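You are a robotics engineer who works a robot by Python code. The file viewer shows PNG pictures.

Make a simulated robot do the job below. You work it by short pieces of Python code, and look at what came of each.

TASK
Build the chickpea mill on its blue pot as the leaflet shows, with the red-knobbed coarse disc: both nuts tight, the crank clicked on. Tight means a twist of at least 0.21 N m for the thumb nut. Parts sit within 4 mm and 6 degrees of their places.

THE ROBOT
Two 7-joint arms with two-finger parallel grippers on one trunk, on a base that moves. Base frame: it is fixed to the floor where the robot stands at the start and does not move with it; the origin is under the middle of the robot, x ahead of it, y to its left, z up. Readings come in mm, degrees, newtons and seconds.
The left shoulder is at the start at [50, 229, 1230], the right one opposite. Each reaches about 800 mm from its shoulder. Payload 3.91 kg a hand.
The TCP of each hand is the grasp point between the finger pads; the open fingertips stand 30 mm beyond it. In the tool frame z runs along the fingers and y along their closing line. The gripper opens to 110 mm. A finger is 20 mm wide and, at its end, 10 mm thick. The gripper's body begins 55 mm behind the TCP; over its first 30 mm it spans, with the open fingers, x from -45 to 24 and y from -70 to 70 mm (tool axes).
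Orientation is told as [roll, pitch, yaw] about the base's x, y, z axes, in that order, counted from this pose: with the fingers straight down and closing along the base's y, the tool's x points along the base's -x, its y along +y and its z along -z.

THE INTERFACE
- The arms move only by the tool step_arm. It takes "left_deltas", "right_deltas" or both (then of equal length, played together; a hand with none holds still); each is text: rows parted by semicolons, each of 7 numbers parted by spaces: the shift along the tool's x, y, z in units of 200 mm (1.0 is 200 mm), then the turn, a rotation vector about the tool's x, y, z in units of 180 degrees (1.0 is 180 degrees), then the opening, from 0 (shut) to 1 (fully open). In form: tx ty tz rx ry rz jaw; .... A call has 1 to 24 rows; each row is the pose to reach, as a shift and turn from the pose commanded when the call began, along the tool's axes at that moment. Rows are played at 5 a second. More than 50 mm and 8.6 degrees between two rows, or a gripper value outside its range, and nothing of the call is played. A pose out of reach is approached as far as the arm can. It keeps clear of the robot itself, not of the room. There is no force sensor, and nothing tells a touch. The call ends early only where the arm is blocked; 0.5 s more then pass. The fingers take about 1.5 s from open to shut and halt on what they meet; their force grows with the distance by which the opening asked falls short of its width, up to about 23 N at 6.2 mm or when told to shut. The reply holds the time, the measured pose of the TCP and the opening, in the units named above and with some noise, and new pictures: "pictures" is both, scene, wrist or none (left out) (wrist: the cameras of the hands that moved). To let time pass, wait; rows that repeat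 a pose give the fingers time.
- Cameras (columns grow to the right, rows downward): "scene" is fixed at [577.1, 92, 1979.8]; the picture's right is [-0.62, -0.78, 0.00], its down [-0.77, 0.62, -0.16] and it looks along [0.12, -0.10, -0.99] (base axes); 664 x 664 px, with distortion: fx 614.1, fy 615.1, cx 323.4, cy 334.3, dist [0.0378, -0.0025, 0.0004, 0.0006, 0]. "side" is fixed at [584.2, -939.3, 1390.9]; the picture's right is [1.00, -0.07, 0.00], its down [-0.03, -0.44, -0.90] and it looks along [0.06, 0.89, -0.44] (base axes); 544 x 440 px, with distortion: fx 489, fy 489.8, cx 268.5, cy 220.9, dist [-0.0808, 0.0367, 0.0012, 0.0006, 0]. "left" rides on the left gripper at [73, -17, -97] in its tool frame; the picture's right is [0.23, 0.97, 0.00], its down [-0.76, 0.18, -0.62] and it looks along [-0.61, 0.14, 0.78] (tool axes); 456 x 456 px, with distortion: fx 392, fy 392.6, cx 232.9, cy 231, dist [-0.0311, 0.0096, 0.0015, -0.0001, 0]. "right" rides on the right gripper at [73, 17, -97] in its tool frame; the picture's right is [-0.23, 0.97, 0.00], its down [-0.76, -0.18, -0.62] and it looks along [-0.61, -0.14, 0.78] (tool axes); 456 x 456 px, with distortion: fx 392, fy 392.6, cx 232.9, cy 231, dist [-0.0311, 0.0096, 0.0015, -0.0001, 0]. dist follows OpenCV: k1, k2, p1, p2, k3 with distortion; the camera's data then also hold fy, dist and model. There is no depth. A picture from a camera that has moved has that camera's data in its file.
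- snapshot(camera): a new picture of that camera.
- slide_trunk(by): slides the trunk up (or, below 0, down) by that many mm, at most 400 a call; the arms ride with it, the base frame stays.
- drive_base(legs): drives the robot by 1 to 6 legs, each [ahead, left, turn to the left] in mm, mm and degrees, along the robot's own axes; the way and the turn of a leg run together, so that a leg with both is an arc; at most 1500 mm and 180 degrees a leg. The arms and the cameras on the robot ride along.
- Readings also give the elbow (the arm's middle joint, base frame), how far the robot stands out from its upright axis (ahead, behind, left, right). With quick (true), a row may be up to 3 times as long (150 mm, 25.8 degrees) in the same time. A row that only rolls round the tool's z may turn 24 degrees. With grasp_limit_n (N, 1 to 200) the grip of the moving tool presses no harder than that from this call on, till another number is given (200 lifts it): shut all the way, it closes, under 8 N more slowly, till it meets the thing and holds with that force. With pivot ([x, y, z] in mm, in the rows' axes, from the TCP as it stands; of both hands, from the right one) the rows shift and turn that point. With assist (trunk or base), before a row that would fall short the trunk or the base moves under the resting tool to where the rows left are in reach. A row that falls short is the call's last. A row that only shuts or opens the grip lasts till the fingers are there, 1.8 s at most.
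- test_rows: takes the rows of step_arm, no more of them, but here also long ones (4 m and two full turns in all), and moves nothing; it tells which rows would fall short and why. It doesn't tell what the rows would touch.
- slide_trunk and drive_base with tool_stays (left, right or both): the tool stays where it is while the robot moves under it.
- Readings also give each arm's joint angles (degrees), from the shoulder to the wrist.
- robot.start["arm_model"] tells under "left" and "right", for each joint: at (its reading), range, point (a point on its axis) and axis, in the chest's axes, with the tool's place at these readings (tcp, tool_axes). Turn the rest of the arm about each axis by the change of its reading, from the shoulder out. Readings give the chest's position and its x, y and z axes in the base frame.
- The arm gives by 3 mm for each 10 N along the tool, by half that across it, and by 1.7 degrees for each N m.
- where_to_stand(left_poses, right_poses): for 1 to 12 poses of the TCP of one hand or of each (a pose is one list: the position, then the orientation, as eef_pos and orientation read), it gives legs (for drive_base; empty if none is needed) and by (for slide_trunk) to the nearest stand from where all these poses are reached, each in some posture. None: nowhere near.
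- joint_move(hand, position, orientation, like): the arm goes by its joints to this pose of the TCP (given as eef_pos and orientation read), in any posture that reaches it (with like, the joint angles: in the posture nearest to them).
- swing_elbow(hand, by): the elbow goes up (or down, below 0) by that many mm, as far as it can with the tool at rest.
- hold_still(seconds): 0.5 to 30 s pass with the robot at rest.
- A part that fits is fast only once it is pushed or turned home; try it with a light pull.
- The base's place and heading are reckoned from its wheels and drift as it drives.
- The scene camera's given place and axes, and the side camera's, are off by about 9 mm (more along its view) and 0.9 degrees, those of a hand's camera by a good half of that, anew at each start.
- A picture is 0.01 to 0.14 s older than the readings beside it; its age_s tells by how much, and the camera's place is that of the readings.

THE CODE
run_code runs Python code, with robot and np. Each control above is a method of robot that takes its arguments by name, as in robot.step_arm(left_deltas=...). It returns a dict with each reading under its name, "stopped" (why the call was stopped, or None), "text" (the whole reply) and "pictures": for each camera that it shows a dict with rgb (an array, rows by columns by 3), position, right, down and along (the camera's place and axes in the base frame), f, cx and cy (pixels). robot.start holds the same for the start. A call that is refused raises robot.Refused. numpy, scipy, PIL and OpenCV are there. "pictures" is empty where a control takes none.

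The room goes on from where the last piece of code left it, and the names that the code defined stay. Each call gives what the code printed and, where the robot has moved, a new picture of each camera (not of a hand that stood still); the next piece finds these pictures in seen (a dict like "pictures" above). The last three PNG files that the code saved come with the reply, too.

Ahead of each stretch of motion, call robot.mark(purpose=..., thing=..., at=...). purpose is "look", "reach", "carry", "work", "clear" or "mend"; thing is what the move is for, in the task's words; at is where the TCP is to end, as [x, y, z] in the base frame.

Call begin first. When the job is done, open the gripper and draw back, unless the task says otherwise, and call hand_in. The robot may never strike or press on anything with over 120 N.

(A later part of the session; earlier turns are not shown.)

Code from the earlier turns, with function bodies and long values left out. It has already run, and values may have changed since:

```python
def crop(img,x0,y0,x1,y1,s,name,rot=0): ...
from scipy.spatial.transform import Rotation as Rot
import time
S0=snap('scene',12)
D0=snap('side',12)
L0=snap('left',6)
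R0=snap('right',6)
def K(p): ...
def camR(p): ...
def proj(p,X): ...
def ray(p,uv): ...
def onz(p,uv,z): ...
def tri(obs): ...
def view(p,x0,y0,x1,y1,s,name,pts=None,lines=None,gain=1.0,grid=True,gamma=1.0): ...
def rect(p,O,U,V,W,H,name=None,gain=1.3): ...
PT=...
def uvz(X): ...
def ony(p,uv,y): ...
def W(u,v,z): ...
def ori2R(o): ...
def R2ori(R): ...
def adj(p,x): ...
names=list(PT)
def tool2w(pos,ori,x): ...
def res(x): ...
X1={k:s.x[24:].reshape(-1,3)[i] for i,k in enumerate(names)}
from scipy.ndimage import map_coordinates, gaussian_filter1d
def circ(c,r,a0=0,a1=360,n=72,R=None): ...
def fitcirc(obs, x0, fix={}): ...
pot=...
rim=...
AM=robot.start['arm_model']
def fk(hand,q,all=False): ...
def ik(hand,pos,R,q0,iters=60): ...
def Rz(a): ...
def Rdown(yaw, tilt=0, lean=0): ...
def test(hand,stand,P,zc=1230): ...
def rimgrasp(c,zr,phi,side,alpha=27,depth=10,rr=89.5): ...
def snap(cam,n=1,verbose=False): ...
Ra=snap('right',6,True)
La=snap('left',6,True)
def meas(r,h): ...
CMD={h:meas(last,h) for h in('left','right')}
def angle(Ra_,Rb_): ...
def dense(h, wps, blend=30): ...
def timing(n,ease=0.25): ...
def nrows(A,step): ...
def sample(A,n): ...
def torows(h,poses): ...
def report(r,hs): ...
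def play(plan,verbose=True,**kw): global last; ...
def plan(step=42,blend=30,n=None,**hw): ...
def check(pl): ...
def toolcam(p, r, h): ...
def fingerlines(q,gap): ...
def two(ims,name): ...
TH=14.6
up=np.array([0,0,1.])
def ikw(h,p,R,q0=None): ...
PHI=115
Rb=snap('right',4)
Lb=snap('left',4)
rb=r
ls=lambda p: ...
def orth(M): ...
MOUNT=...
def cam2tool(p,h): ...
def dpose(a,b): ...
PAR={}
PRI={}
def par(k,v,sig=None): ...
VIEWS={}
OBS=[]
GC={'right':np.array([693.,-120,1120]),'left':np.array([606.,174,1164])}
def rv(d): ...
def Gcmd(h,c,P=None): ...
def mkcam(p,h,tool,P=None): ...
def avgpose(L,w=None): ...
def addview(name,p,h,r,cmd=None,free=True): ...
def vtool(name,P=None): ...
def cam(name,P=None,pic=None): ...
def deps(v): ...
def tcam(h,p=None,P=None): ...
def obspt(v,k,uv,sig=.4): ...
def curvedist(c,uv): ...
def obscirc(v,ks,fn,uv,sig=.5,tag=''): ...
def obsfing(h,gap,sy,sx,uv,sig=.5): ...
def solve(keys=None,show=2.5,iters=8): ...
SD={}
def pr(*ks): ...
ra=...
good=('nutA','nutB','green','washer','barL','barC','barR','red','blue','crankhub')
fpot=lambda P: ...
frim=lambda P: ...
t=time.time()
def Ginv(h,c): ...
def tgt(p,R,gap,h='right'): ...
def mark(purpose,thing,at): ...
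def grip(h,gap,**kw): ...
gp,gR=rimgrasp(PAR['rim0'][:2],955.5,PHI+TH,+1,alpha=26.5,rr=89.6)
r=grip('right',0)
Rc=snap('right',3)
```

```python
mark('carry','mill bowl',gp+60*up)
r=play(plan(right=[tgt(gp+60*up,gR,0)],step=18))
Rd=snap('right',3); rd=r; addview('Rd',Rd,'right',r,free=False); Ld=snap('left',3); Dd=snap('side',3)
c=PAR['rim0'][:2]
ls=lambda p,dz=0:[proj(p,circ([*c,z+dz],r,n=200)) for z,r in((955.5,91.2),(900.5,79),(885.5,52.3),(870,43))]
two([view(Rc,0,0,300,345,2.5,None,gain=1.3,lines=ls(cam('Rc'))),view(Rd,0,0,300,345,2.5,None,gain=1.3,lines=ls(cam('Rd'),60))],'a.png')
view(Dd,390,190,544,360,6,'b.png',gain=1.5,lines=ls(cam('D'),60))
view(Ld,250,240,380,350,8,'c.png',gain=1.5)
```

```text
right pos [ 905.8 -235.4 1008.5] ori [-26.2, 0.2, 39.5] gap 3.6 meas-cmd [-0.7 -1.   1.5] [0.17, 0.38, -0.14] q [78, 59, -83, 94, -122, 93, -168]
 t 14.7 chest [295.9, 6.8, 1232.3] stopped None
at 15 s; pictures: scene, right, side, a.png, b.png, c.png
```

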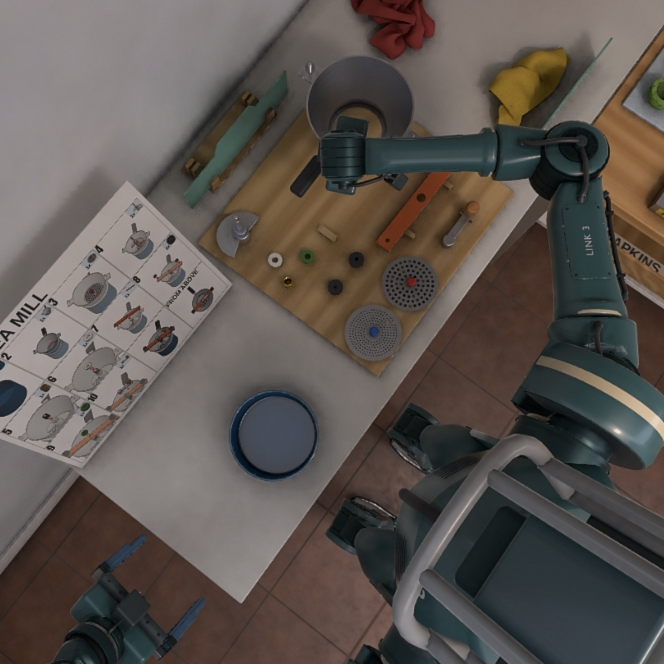

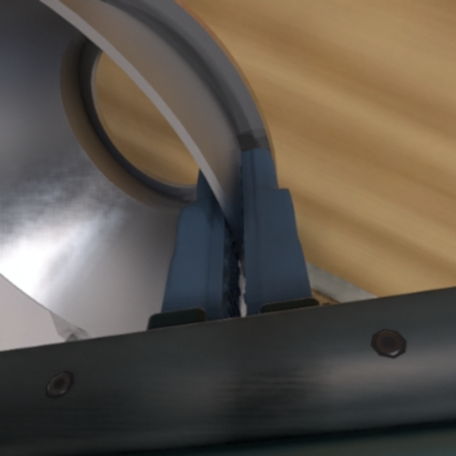

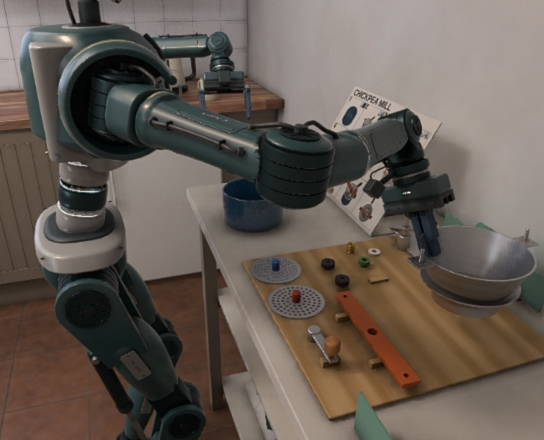

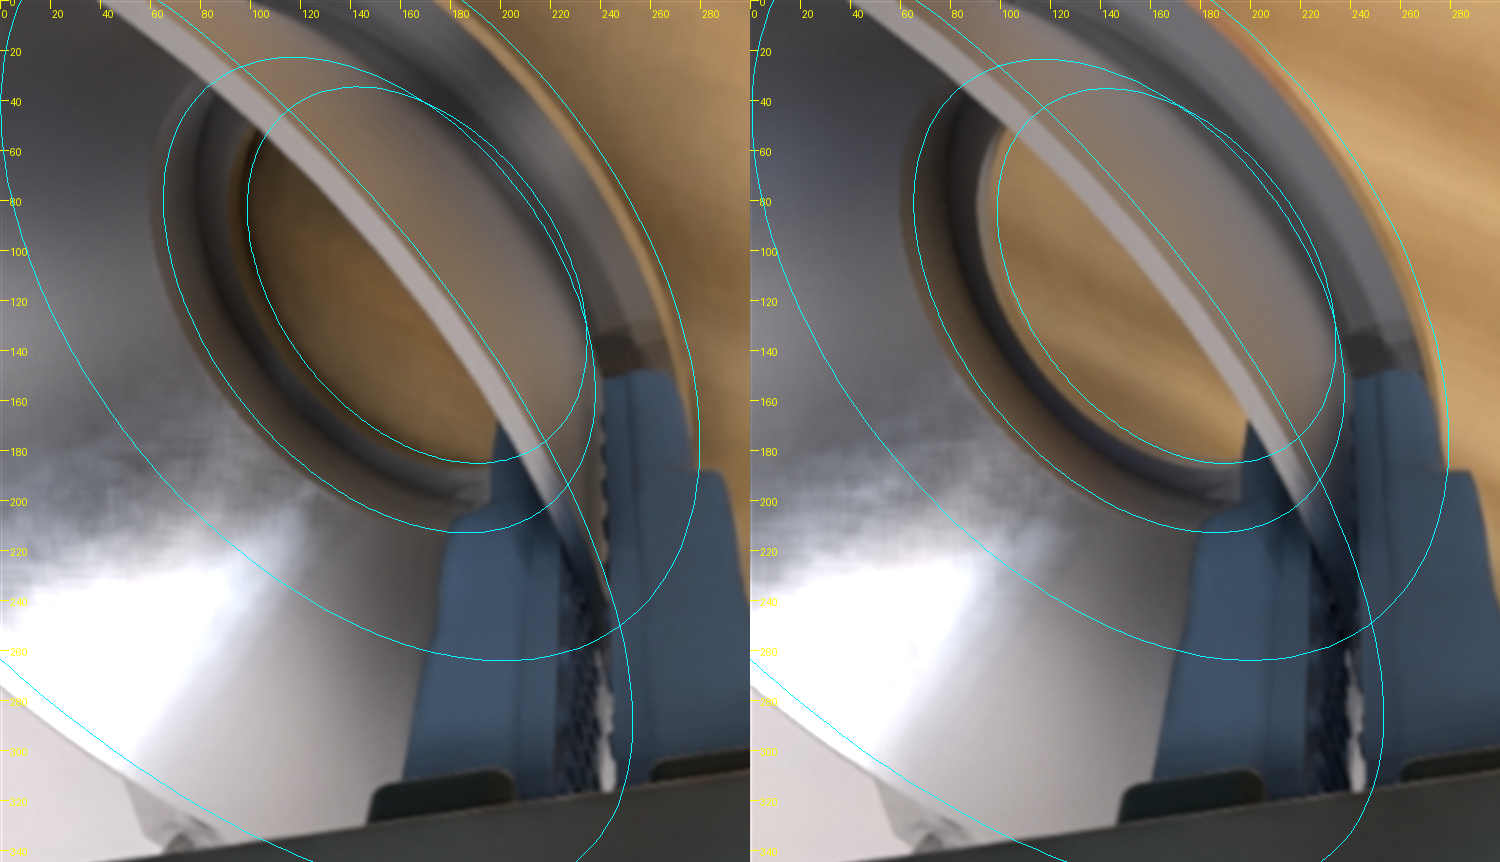

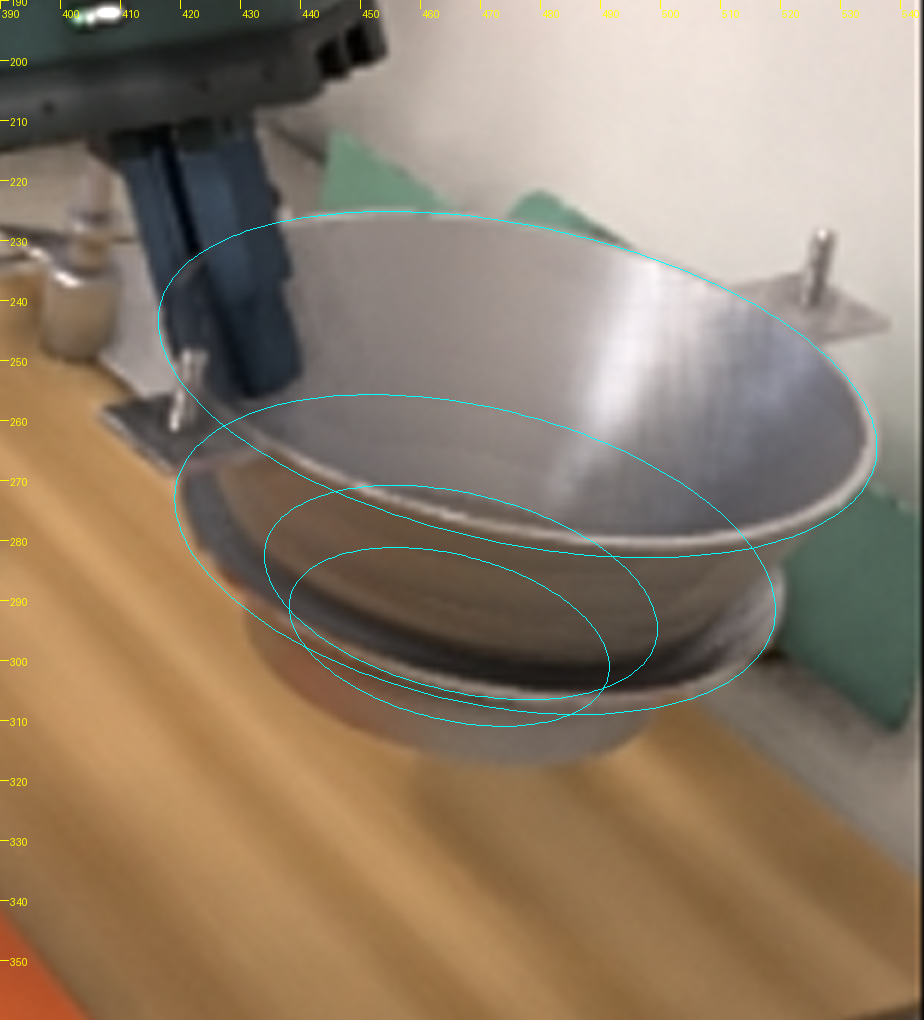

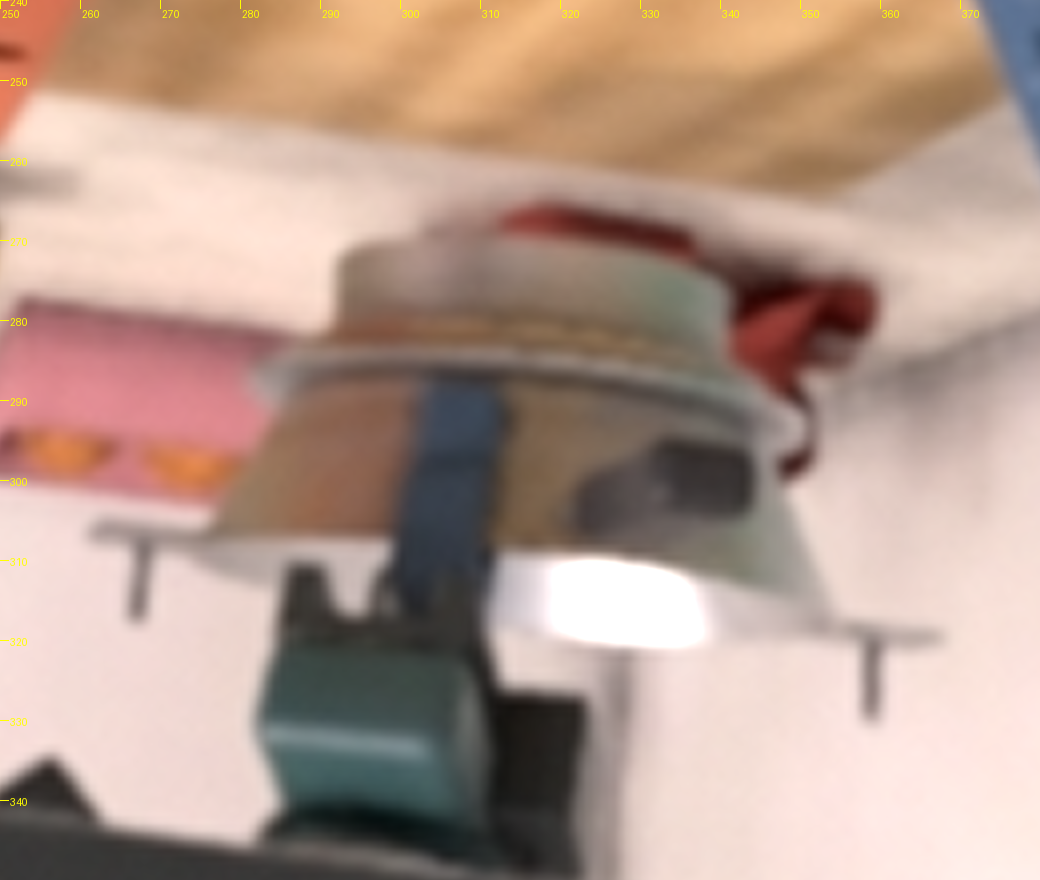

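```python
def edgepts(p,uv,w=3,minmag=3,pol=None,ch=None,smooth=0.6,pick='max'):
    # uv: ordered curve points; returns sub-pixel edge points along the normals
    uv=np.array(uv,float); t=np.gradient(uv,axis=0); t/=np.linalg.norm(t,axis=1,keepdims=True); nrm=np.c_[t[:,1],-t[:,0]]
    s=np.arange(-w-2,w+2.01,.2); out=[]; img=p['f32']
    for a,n_,t_ in zip(uv,nrm,t):
        if not(2<a[0]<img.shape[1]-3 and 2<a[1]<img.shape[0]-3): continue
        prof=0
        for o in(-1,0,1):
            q=a+s[:,None]*n_+o*t_*.8
            prof=prof+np.stack([map_coordinates(img[...,c],[q[:,1],q[:,0]],order=1,mode='nearest') for c in range(3)],1)/3
        g=gaussian_filter1d(prof,smooth/.2,axis=0,order=1,mode='nearest')/.2
        m=np.linalg.norm(g,axis=1)/1.7 if ch is None else (g@np.array(ch))*(pol or 1)
        if ch is not None and pol is None: m=np.abs(m)
        ok=np.where((np.abs(s)<=w)&(m>=np.roll(m,1))&(m>=np.roll(m,-1))&(m>minmag))[0]
        if len(ok)==0: continue
        j=ok[m[ok].argmax()] if pick=='max' else ok[np.abs(s[ok]).argmin()]
        d=(m[j-1]-m[j+1])/(2*(m[j-1]-2*m[j]+m[j+1])+1e-9)
        out.append(a+(s[j]+.2*d)*n_)
    return np.array(out).reshape(-1,2)
from scipy.interpolate import splprep,splev
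def trace(p,pts,w=2,n=None,**kw):
    pts=np.array(pts,float); tck,_=splprep(pts.T,s=0,k=min(3,len(pts)-1))
    L=np.linalg.norm(np.diff(pts,axis=0),axis=1).sum()
    return edgepts(p,np.array(splev(np.linspace(0,1,n or max(4,int(L/4))),tck)).T,w,**kw)
Sd=snap('scene',3)
view(Rd,0,0,300,345,4,'a.png',gain=1.4)
view(Sd,280,45,425,205,7,'b.png',gain=1.6)
view(Dd,395,215,544,325,8,'c.png',gain=1.5)
```

```text
at 15 s; pictures: a.png, b.png, c.png
```

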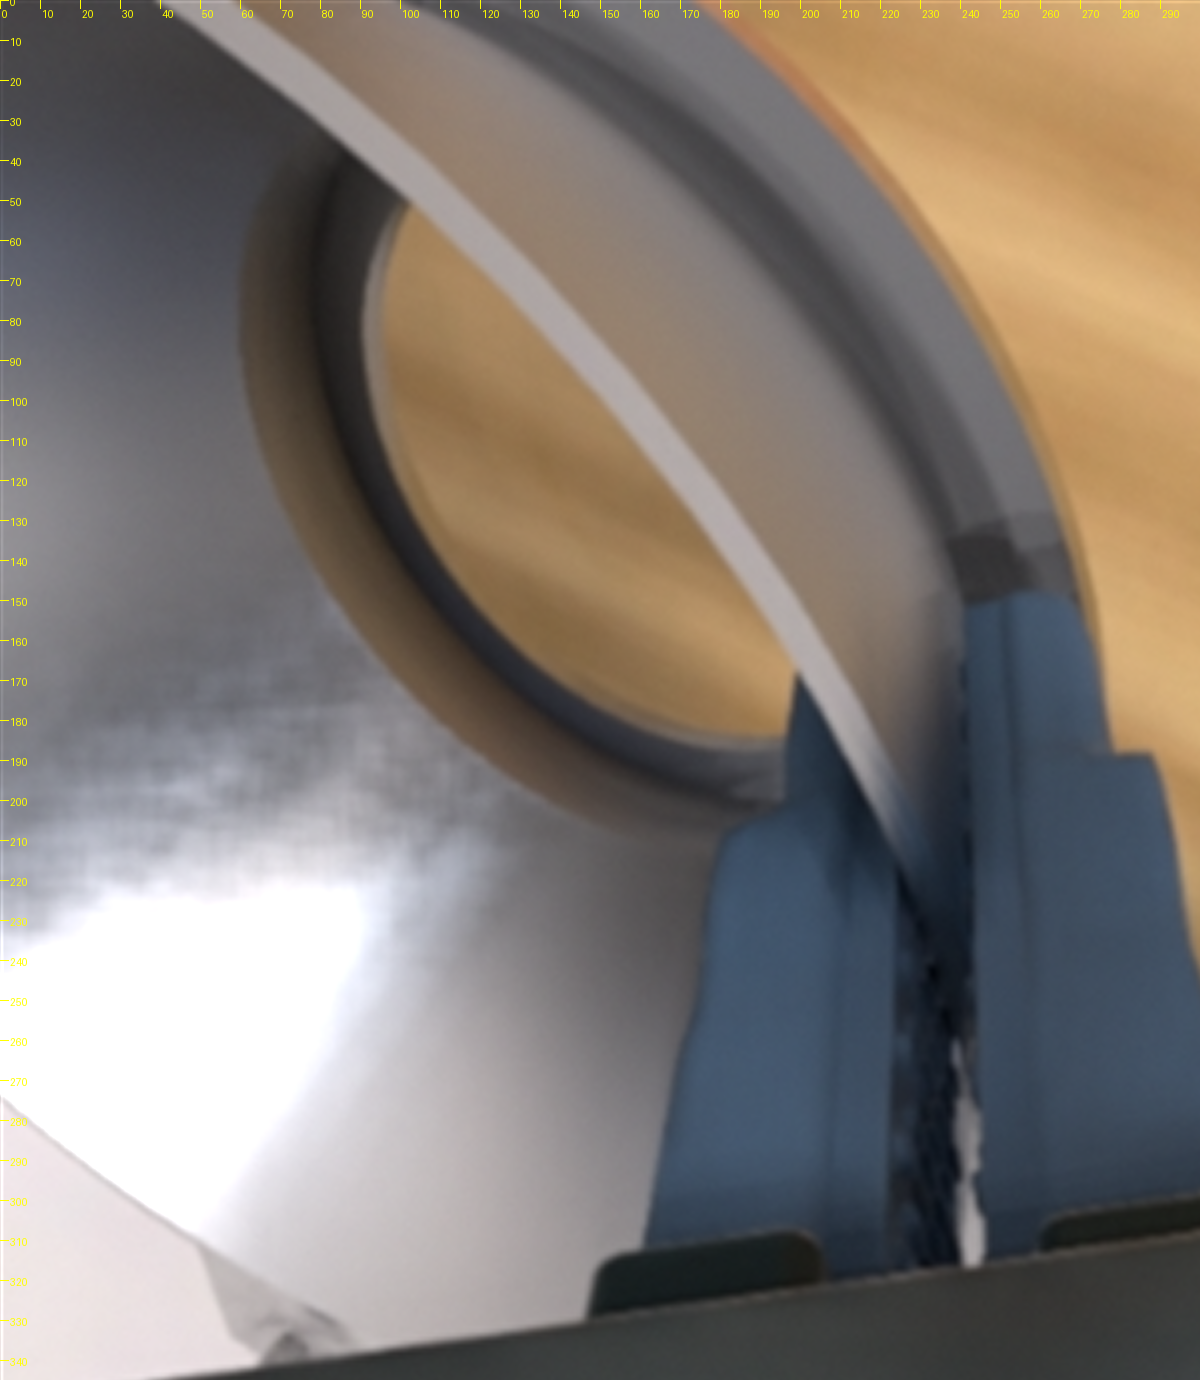

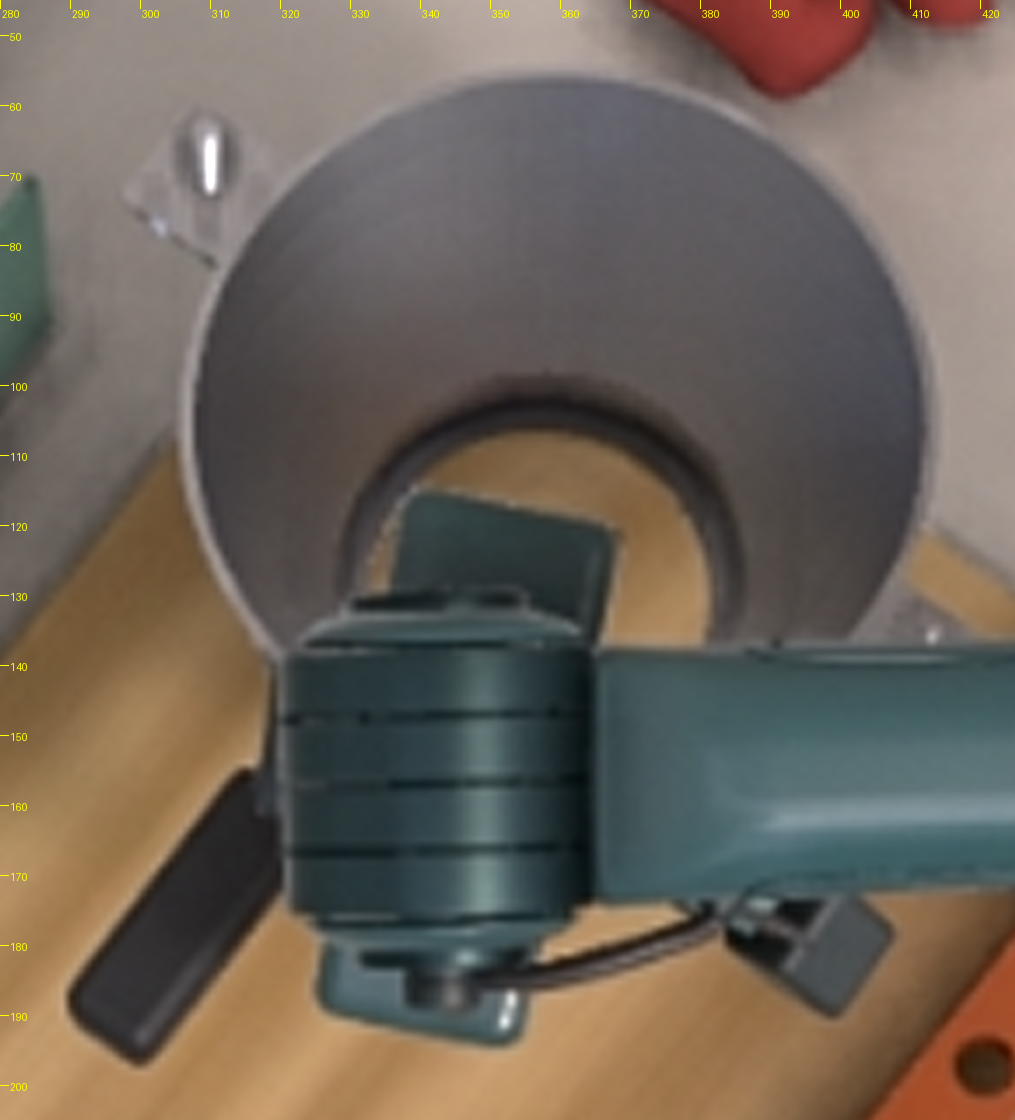

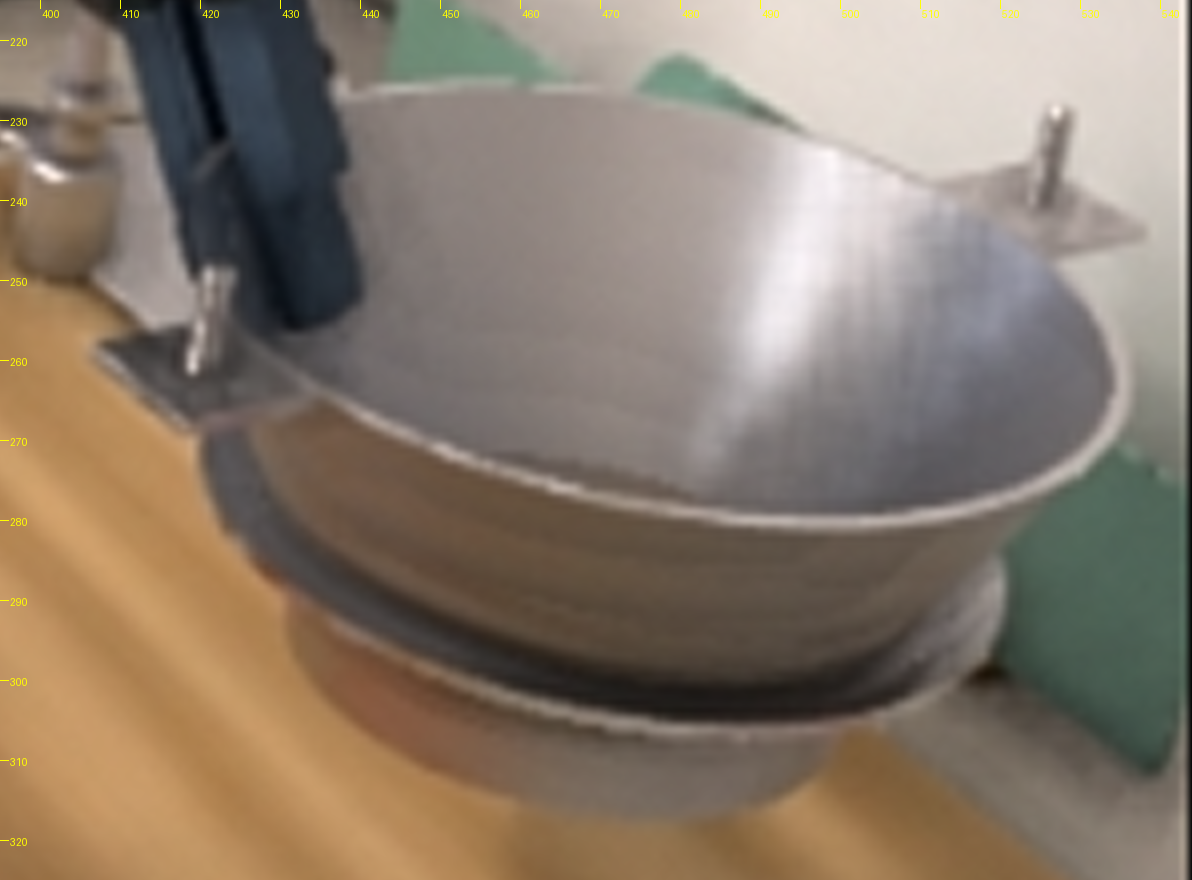

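```python
par('B',[91.2,88.2,79,-56,-53.5,53,-70,43,-86,55,-91,104,22],[2]*13)
BC={'out':(0,None),'in':(1,None),'flB':(2,3),'flT':(2,4),'foot':(5,6),'hole':(7,8),'bot':(9,10)}
def bpose(P,k):
    x=P[k]; return x[:3],rv([x[3],x[4],0])@Rz(x[5])
def bcirc(P,k,nm):
    t,R=bpose(P,k); i,j=BC[nm]; return t+R[:,2]*(0 if j is None else P['B'][j]),P['B'][i],R
def obsb(v,k,nm,uv,sig=.5,tag=''):
    uv=np.array(uv,float); sig=sig*max(1,np.sqrt(len(uv)/8))
    def f(P):
        c,r_,R=bcirc(P,k,nm); return curvedist(proj(cam(v,P),circ(c,r_,n=361,R=R)),uv)/sig
    OBS.append((v+':'+k+':'+nm+tag,deps(v)+[k,'B'],f))
def bstud(P,k,s,top=1): t,R=bpose(P,k); return t+R@np.array([s*P['B'][11],0,P['B'][12]*top])
def obsstud(v,k,s,uv,sig=.7,top=1): OBS.append((v+':'+k+':stud%d'%s,deps(v)+[k,'B'],lambda P:(proj(cam(v,P),bstud(P,k,s,top))[0]-np.array(uv))/sig))
OBS[:]=[o for o in OBS if 'rim0' not in o[1]]
par('b0',[960.4,-300.3,955.5,0,0,14],[50,50,50,.02,.02,20]); par('b1',[960.4,-300.3,1018,0,0,14],[50]*3+[10,10,20])
obsb('S','b0','out',[(357,75.6),(306.2,123),(408.3,125),(357,172.2),(393,89.5),(318,157)])
obsb('D','b0','out',[(411.5,274),(526.5,295),(450,254.3),(488,316.6),(450,310.2),(490,262.5)])
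obsb('Rb','b0','out',trace(Rb,[(154,0),(200,63),(227.5,120),(237.6,180),(234,212),(225,231.5),(205,251),(183,258.7)]),.6)
obsb('Rb','b0','in',trace(Rb,[(146,3),(195,68),(221,120),(231,180),(227,212),(218,232),(200,249),(183,254.5)]),.6)
obsb('Rb','b0','foot',trace(Rb,[(97,25),(95.5,50),(100,85),(115,115)],3),1.)
obsb('S','b0','hole',[(354.5,124.8),(332,146),(377.3,146),(354.5,167.2)],.7)
obsb('S','b0','foot',[(355,115.8),(327.3,143),(382.5,143)],.7); obsb('D','b0','foot',[(455,299.5),(475,305),(486,313)],.7)
obsb('S','b0','flB',[(356,178.5),(335,173.5),(382,171)],.7); obsb('D','b0','flB',[(478,340.2),(450,335.5),(425,322.5),(500,335)],.7)
obsb('Rb','b0','flB',trace(Rb,[(215,2),(241,45),(257,90),(260.5,125),(255,158)],2),1.)
for s_,k in((-1,'studN_top'),(1,'studF_top')): OBS.append(('tie'+k,['b0','B',k],lambda P,s_=s_,k=k:(bstud(P,'b0',s_)-P[k])/.2))
obsb('Rd','b1','out',trace(Rd,[(59,1),(100,33.5),(150,83),(190,134),(220,185)]),.5)
obsb('Rd','b1','in',trace(Rd,[(40,1),(100,49),(150,103),(190,154),(215,196)]),.5)
obsb('Rd','b1','out',trace(Rd,[(2,276),(25,294),(48,310)],2),1.,'far')
obsb('Rd','b1','flT',trace(Rd,[(176,1),(215,40),(245,85),(266,135)],2),1.)
obsb('Rd','b1','foot',trace(Rd,[(65,50),(59.5,80),(67,118),(85,153),(115,185),(145,205)],3),.8)
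obsb('Rd','b1','hole',trace(Rd,[(98,53),(90.5,80),(97,115),(120,152),(150,177),(190,188)],2),.6)
obsb('S','b1','out',[(305.6,103),(318,138),(360,54.8),(413.7,104),(398,70),(320,71.5)],.6)
obsb('S','b1','hole',[(357,106.5),(381.3,130),(374,113)],.7)
obsb('D','b1','out',[(458,224.5),(536.6,262),(500,281.2),(460,275),(520,278.5),(500,233)],.6)
obsb('D','b1','flB',[(485,307.6),(460,304),(440,296),(510,302.5)],.7); obsb('D','b1','bot',[(477,317.6),(455,313.5),(440,305.5),(495,313)],.6)
vd=dict(VIEWS['Lb']); 
obsb('Lb','b1','bot',[(305,269.5),(320,270.6),(335,273.8),(295,271.2)],.6); obsb('Lb','b1','out',[(300,318),(330,321.2),(343,320.5)],1.)
obsstud('S','b1',1,(309.8,63.5),1.);obsstud('D','b1',1,(527.3,228.6));obsstud('D','b1',-1,(422.3,248.6));obsstud('Lb','b1',-1,(267,317.5),.6);obsstud('Lb','b1',1,(359,329.9),.6)
OBS.append(('onboard',['b0','B','board_NR'],lambda P:np.array([(P['b0'][2]+P['B'][10]-P['board_NR'][2])/.3])))
solve(); pr('heright','heleft','Gright','B','b0','b1','pot','vRd','board_NR')
```

```text
cost 73.5 its 8
  big S:b0:out [-0.7  0.4  0.5  0.8 -0.5 -2.6]
heright [-0.03, -2.69, -0.34, 0.12, 0.34, -0.56] +- [0.42, 0.35, 0.65, 0.11, 0.13, 0.1]
heleft [3.04, -3.82, 2.24, -0.02, -0.31, 0.03] +- [0.39, 0.3, 0.58, 0.1, 0.09, 0.09]
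Gright [-0.16, -0.26, -0.06, 0.06, 0.05, -0.03] +- [0.43, 0.44, 0.44, 0.07, 0.07, 0.07]
B [91.07, 87.9, 77.99, -54.73, -53.45, 52.66, -71.22, 43.76, -84.98, 55.38, -90.04, 104.05, 21.31] +- [0.3, 0.29, 0.58, 0.81, 0.89, 0.64, 0.64, 0.43, 0.6, 1.03, 0.77, 0.48, 0.49]
b0 [959.75, -300.34, 955.85, 0.0, -0.0, 14.16] +- [0.8, 0.55, 0.8, 0.02, 0.02, 0.34]
b1 [959.57, -300.9, 1018.3, -0.68, -0.03, 15.09] +- [0.79, 0.55, 0.77, 0.15, 0.17, 0.48]
pot [625.63, 153.13, 943.07, 74.77] +- [0.5, 0.56, 0.67, 0.23]
vRd [-0.03, -0.21, -0.25, 0.01, 0.0, -0.01] +- [0.47, 0.45, 0.45, 0.09, 0.09, 0.09]
board_NR [701.58, -478.37, 865.74] +- [1.13, 1.41, 1.13]
at 15 s; pictures: none, as the robot has not moved
```

```python
def inv(T): return -T[1].T@T[0],T[1].T
def mul(A,B): return A[0]+A[1]@B[0],A[1]@B[1]
Tb=mul(inv(vtool('Rd')),bpose(PAR,'b1'))   # bowl in the tool
def bowl_at(c,z,yaw,gap=0): return tgt(*mul((np.array([c[0],c[1],z]),Rz(yaw)),inv(Tb)),gap)
pc=PAR['pot'][:2].copy(); c0=PAR['b1'][:2]; YB=-75.4
wp=[bowl_at(c0+(pc-c0)*f,z,15.1+(YB-15.1)*g) for f,z,g in((.08,1060,.05),(.3,1072,.3),(.6,1072,.62),(.92,1066,.95),(1,1046,1))]
pl=plan(right=wp,step=36,blend=25); check(pl)
mark('carry','mill bowl',wp[-1][0]); r=play(pl)
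Re=snap('right',3); re_=r; addview('Re',Re,'right',r,free=False); Le=snap('left',3); Se=snap('scene',3); De=snap('side',3)
par('b2',[*pc,1046,0,0,YB],[50]*3+[10,10,20])
def blines(p,k,nms=('out','flB','bot','hole')): return [proj(p,circ(*bcirc(PAR,k,n)[:2],n=200,R=bcirc(PAR,k,n)[2])) for n in nms]+[proj(p,[bstud(PAR,k,s,0),bstud(PAR,k,s,1)]) for s in(-1,1)]
view(Le,100,110,390,340,4.5,'a.png',gain=1.5,lines=blines(cam('Lb'),'b2')+[proj(cam('Lb'),circ(*fpot(PAR)))])
view(Re,0,0,340,345,3.5,'b.png',gain=1.4,lines=blines(cam('Re'),'b2')+[proj(cam('Re'),circ(*fpot(PAR),n=200))])
```

```text
20 rows: every row is in reach
right pos [ 691.1  206.7 1036.2] ori [-26.1, -0.1, -50.8] gap 1.8 meas-cmd [-0.8  0.3  0.2] [-0.16, 0.43, 0.15] q [96, -13, -108, 49, -57, 101, -52]
 t 19.1 chest [296.6, 8.6, 1230.9] stopped None
at 19 s; pictures: scene, right, side, a.png, b.png
```

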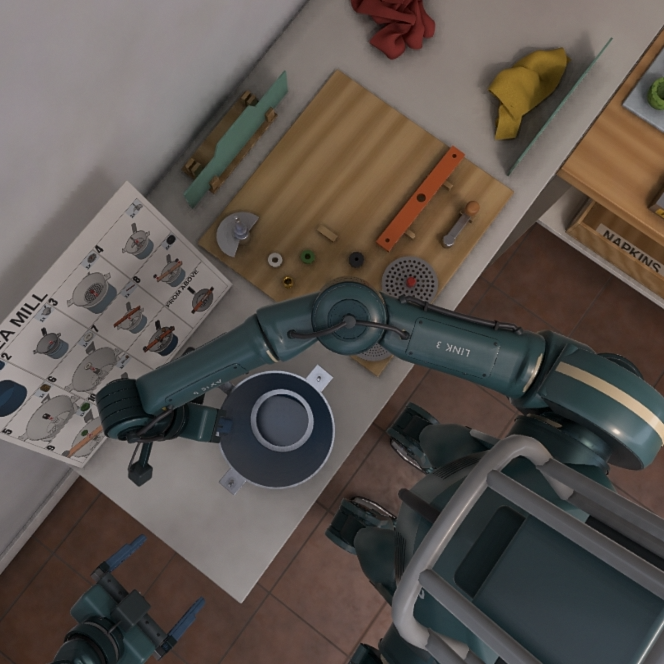

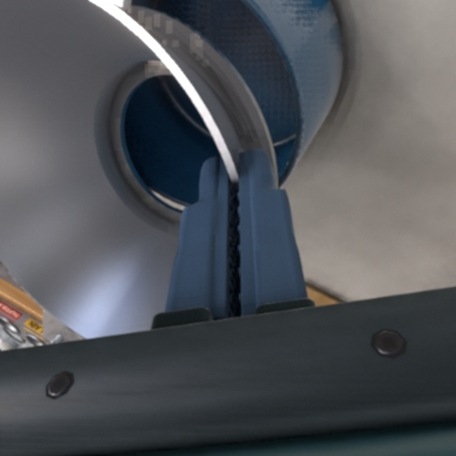

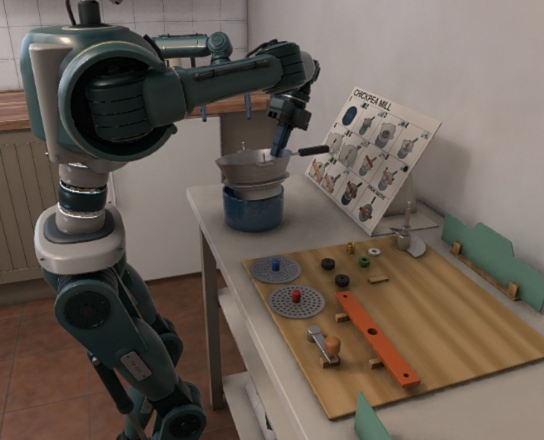

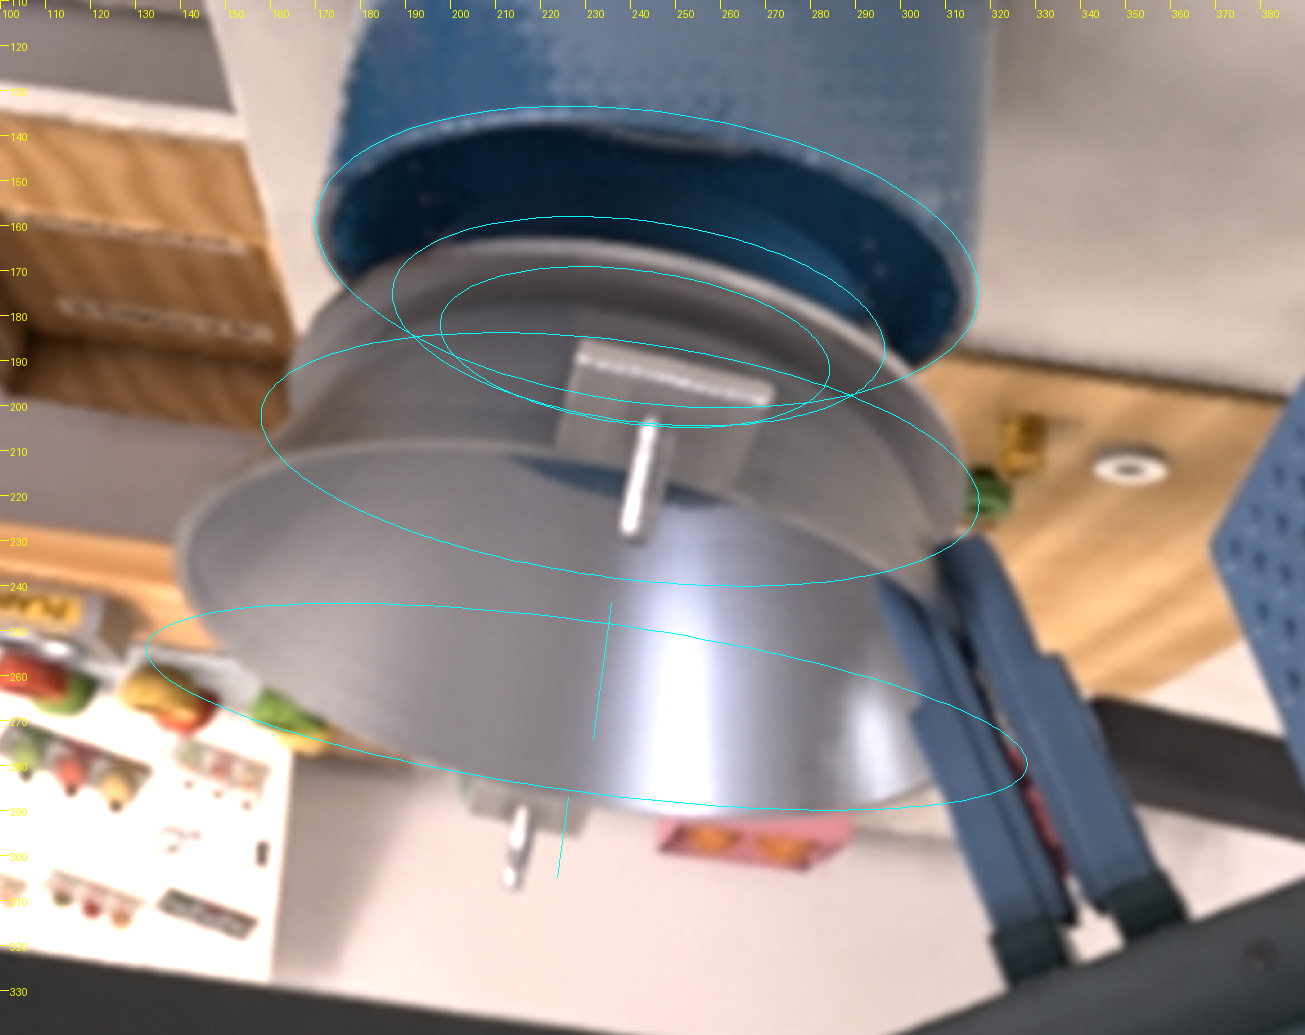

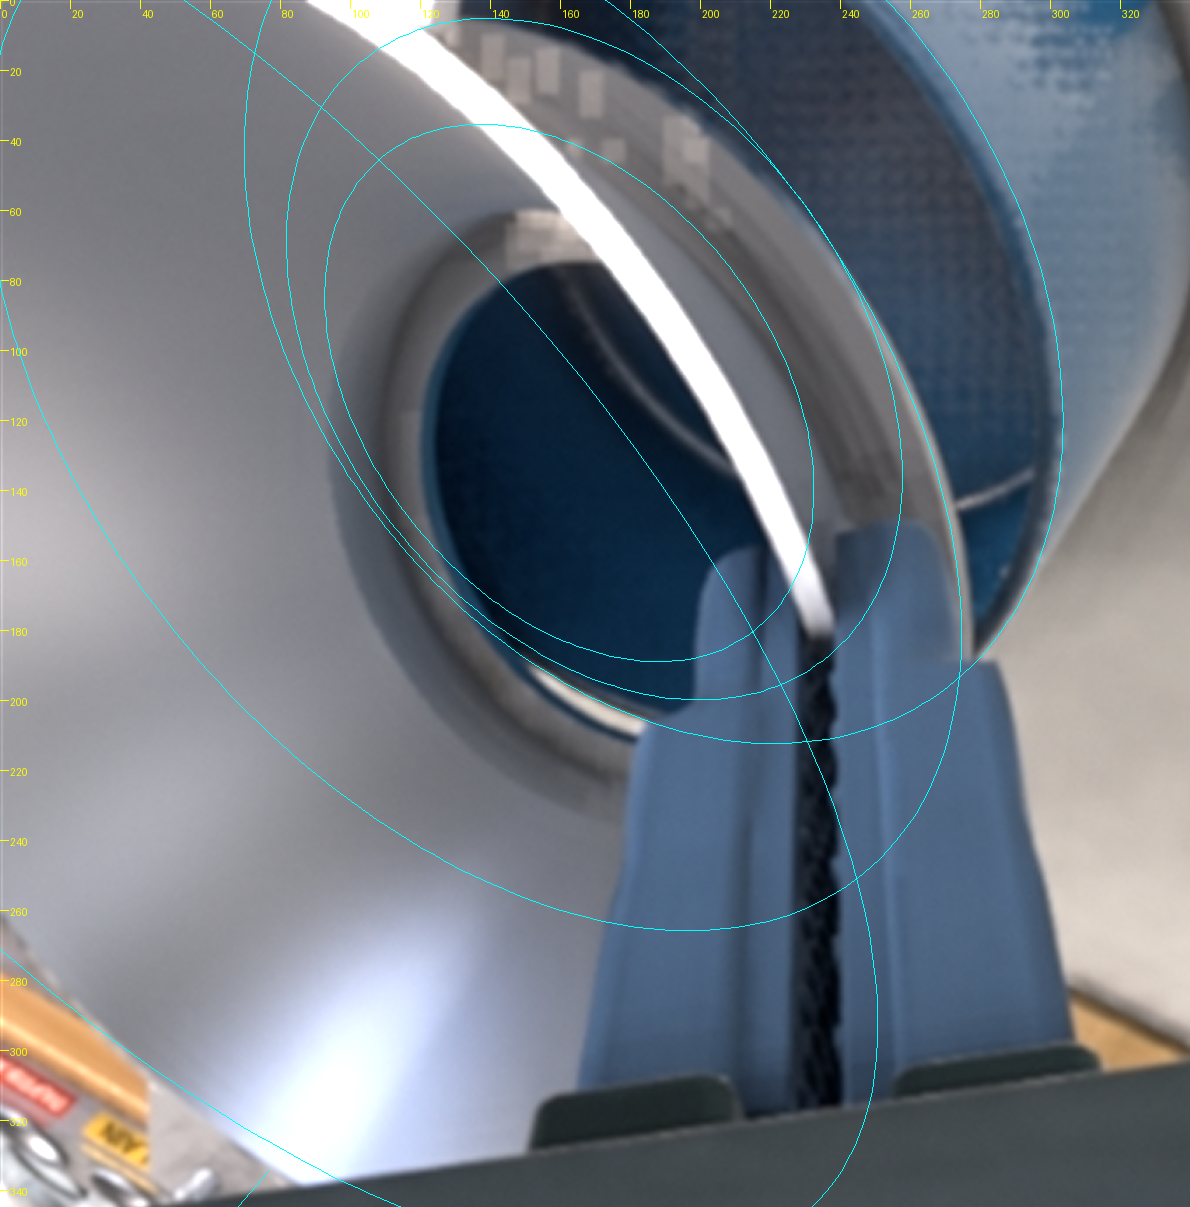

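```python
view(Se,205,355,350,505,7,'a.png',gain=1.8)
view(De,205,125,340,240,8,'b.png',gain=1.6)
```

```text
at 19 s; pictures: a.png, b.png
```

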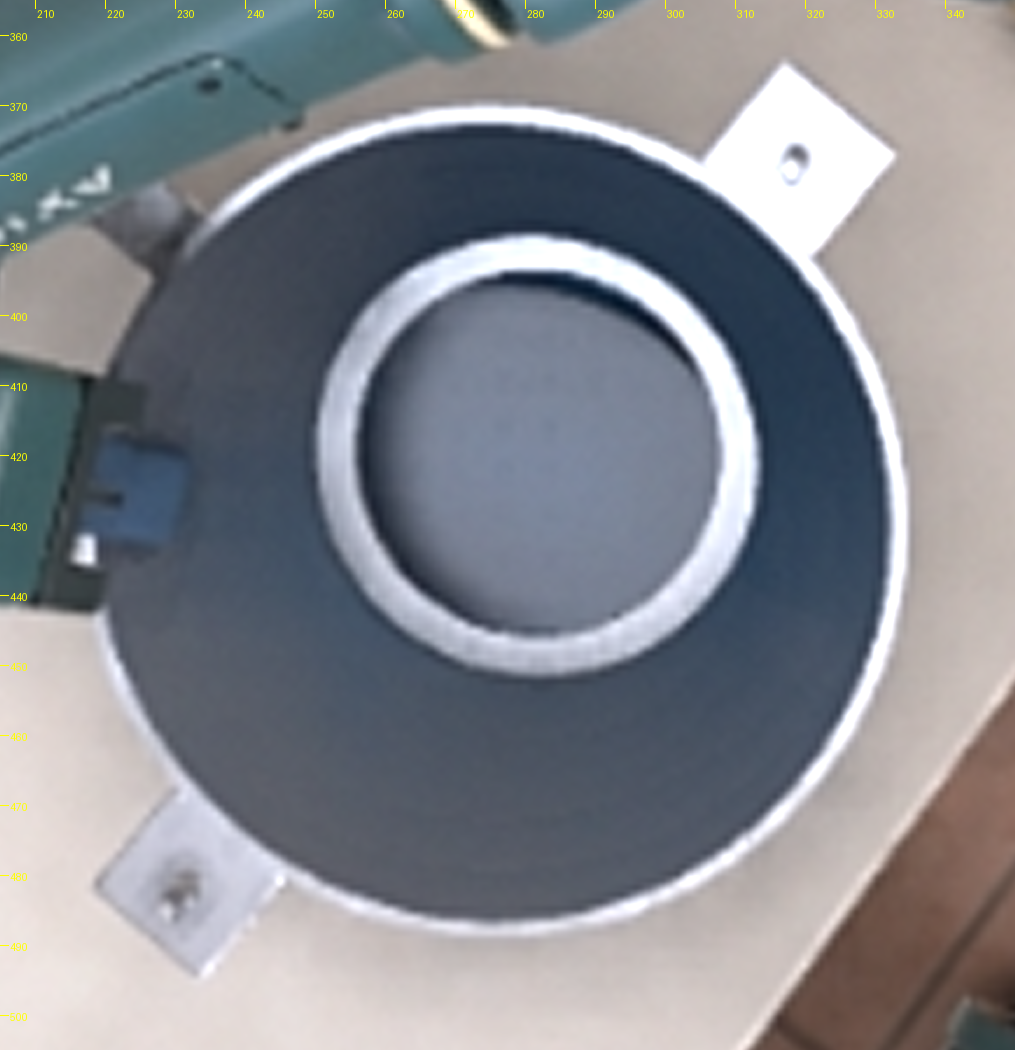

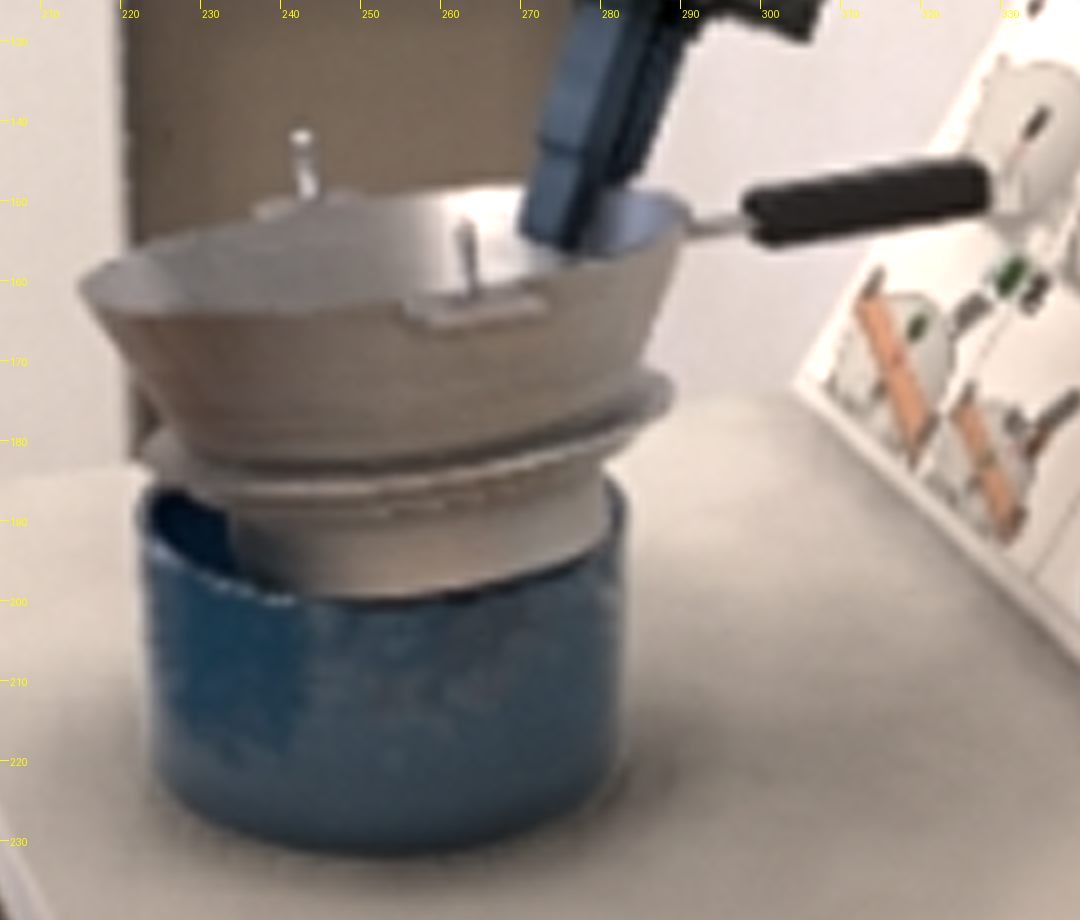

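```python
PAR['b2']=np.array([*pc,1030,-12,0,-70.]); PRI['b2']=(PAR['b2'].copy(),np.array([50]*3+[20,20,20]))
obsb('S','b2','out',trace(Se,[(240,381),(276,369.7),(300,375.5)],1.5),.4); obsb('S','b2','out',trace(Se,[(325,397),(334.7,430),(320,468.5),(277,488.8),(250,483)],1.5),.4,'2'); obsb('S','b2','out',[(219,445),(226,462.5)],.5,'3')
obsb('S','b2','hole',trace(Se,[(256,419),(263,401),(282,393.6),(301,402),(308,420),(300,438.5),(282,445.8),(263,438)],1.5),.5)
obsstud('S','b2',1,(318.5,378),.8);obsstud('S','b2',-1,(230,483.8),.8)
obsstud('D','b2',1,(263,152),.7);obsstud('D','b2',-1,(242.6,141.3),.7)
obsstud('Lb','b2',-1,(240.3,229),1.);obsstud('Lb','b2',1,(214,306.5),.8)
obsb('Lb','b2','out',trace(Le,[(165,266),(146,252),(138.4,235),(150,217),(190,207.3),(215,208)],2),.6)
obsb('Lb','b2','flB',trace(Le,[(175,173.5),(200,163.5),(230,163),(270,173),(300,194)],2),.6)
obsb('Re','b2','out',trace(Re,[(116,2),(155,38),(190,83),(215,125),(234,165)],3),.6)
obsb('Re','b2','in',trace(Re,[(90,2),(135,37),(170,76),(200,123),(222,167)],3),.6)
obsb('Re','b2','hole',trace(Re,[(160,75),(135,87),(120.5,115),(123,155),(145,190)],3),.7)
obsb('D','b2','bot',[(250,199.5),(265,198),(275,194.5)],.7)
obscirc('Re',['pot'],fpot,trace(Re,[(256,2),(285,48),(301,100),(301,135),(290,172)],3),1.2)
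solve(); pr('heright','heleft','B','b2','pot','vRe')
t,R=bpose(PAR,'b2'); print('axis',R[:,2].round(3).tolist(),'bottom centre',t+R[:,2]*PAR['B'][10],'lowest',circ(*bcirc(PAR,'b2','bot')[:2],R=R)[:,2].min(),'highest',circ(*bcirc(PAR,'b2','bot')[:2],R=R)[:,2].max())
Tb2=mul(inv(vtool('Re')),bpose(PAR,'b2')); print(Tb[0],Tb2[0],np.degrees(Rot.from_matrix(Tb2[1]@Tb[1].T).as_rotvec()))
view(Le,100,110,390,340,4.5,'a.png',gain=1.5,lines=blines(cam('Lb'),'b2'))
```

```text
cost 162.1 its 8
  big S:b0:out [-0.9  0.1  0.3  0.7 -0.7 -2.8]
  big Re:b2:in 4.9
heright [-0.14, -2.85, -0.85, 0.06, 0.45, -0.61] +- [0.34, 0.32, 0.54, 0.1, 0.07, 0.09]
heleft [3.12, -3.86, 2.04, -0.03, -0.29, 0.04] +- [0.37, 0.27, 0.54, 0.09, 0.09, 0.08]
B [90.94, 87.65, 77.69, -55.2, -54.0, 52.84, -71.45, 43.78, -85.19, 55.13, -90.41, 104.07, 21.11] +- [0.17, 0.17, 0.46, 0.56, 0.77, 0.63, 0.62, 0.23, 0.4, 0.99, 0.7, 0.41, 0.38]
b2 [625.43, 141.68, 1030.14, -9.37, -6.96, -78.68] +- [0.32, 0.42, 0.5, 0.14, 0.16, 0.1]
pot [624.98, 153.11, 943.45, 74.62] +- [0.38, 0.45, 0.6, 0.21]
vRe [0.4, -0.24, 0.4, 0.02, 0.05, 0.01] +- [0.37, 0.38, 0.45, 0.08, 0.08, 0.09]
axis [-0.121, 0.162, 0.979] bottom centre [636.3 127.  941.6] lowest 930.4626545216719 highest 952.7638241089377
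[  0.4 -80.7  28. ] [ -8.9 -80.3  46.2] [-0.3 -9.1  8.2]
at 19 s; pictures: a.png
```

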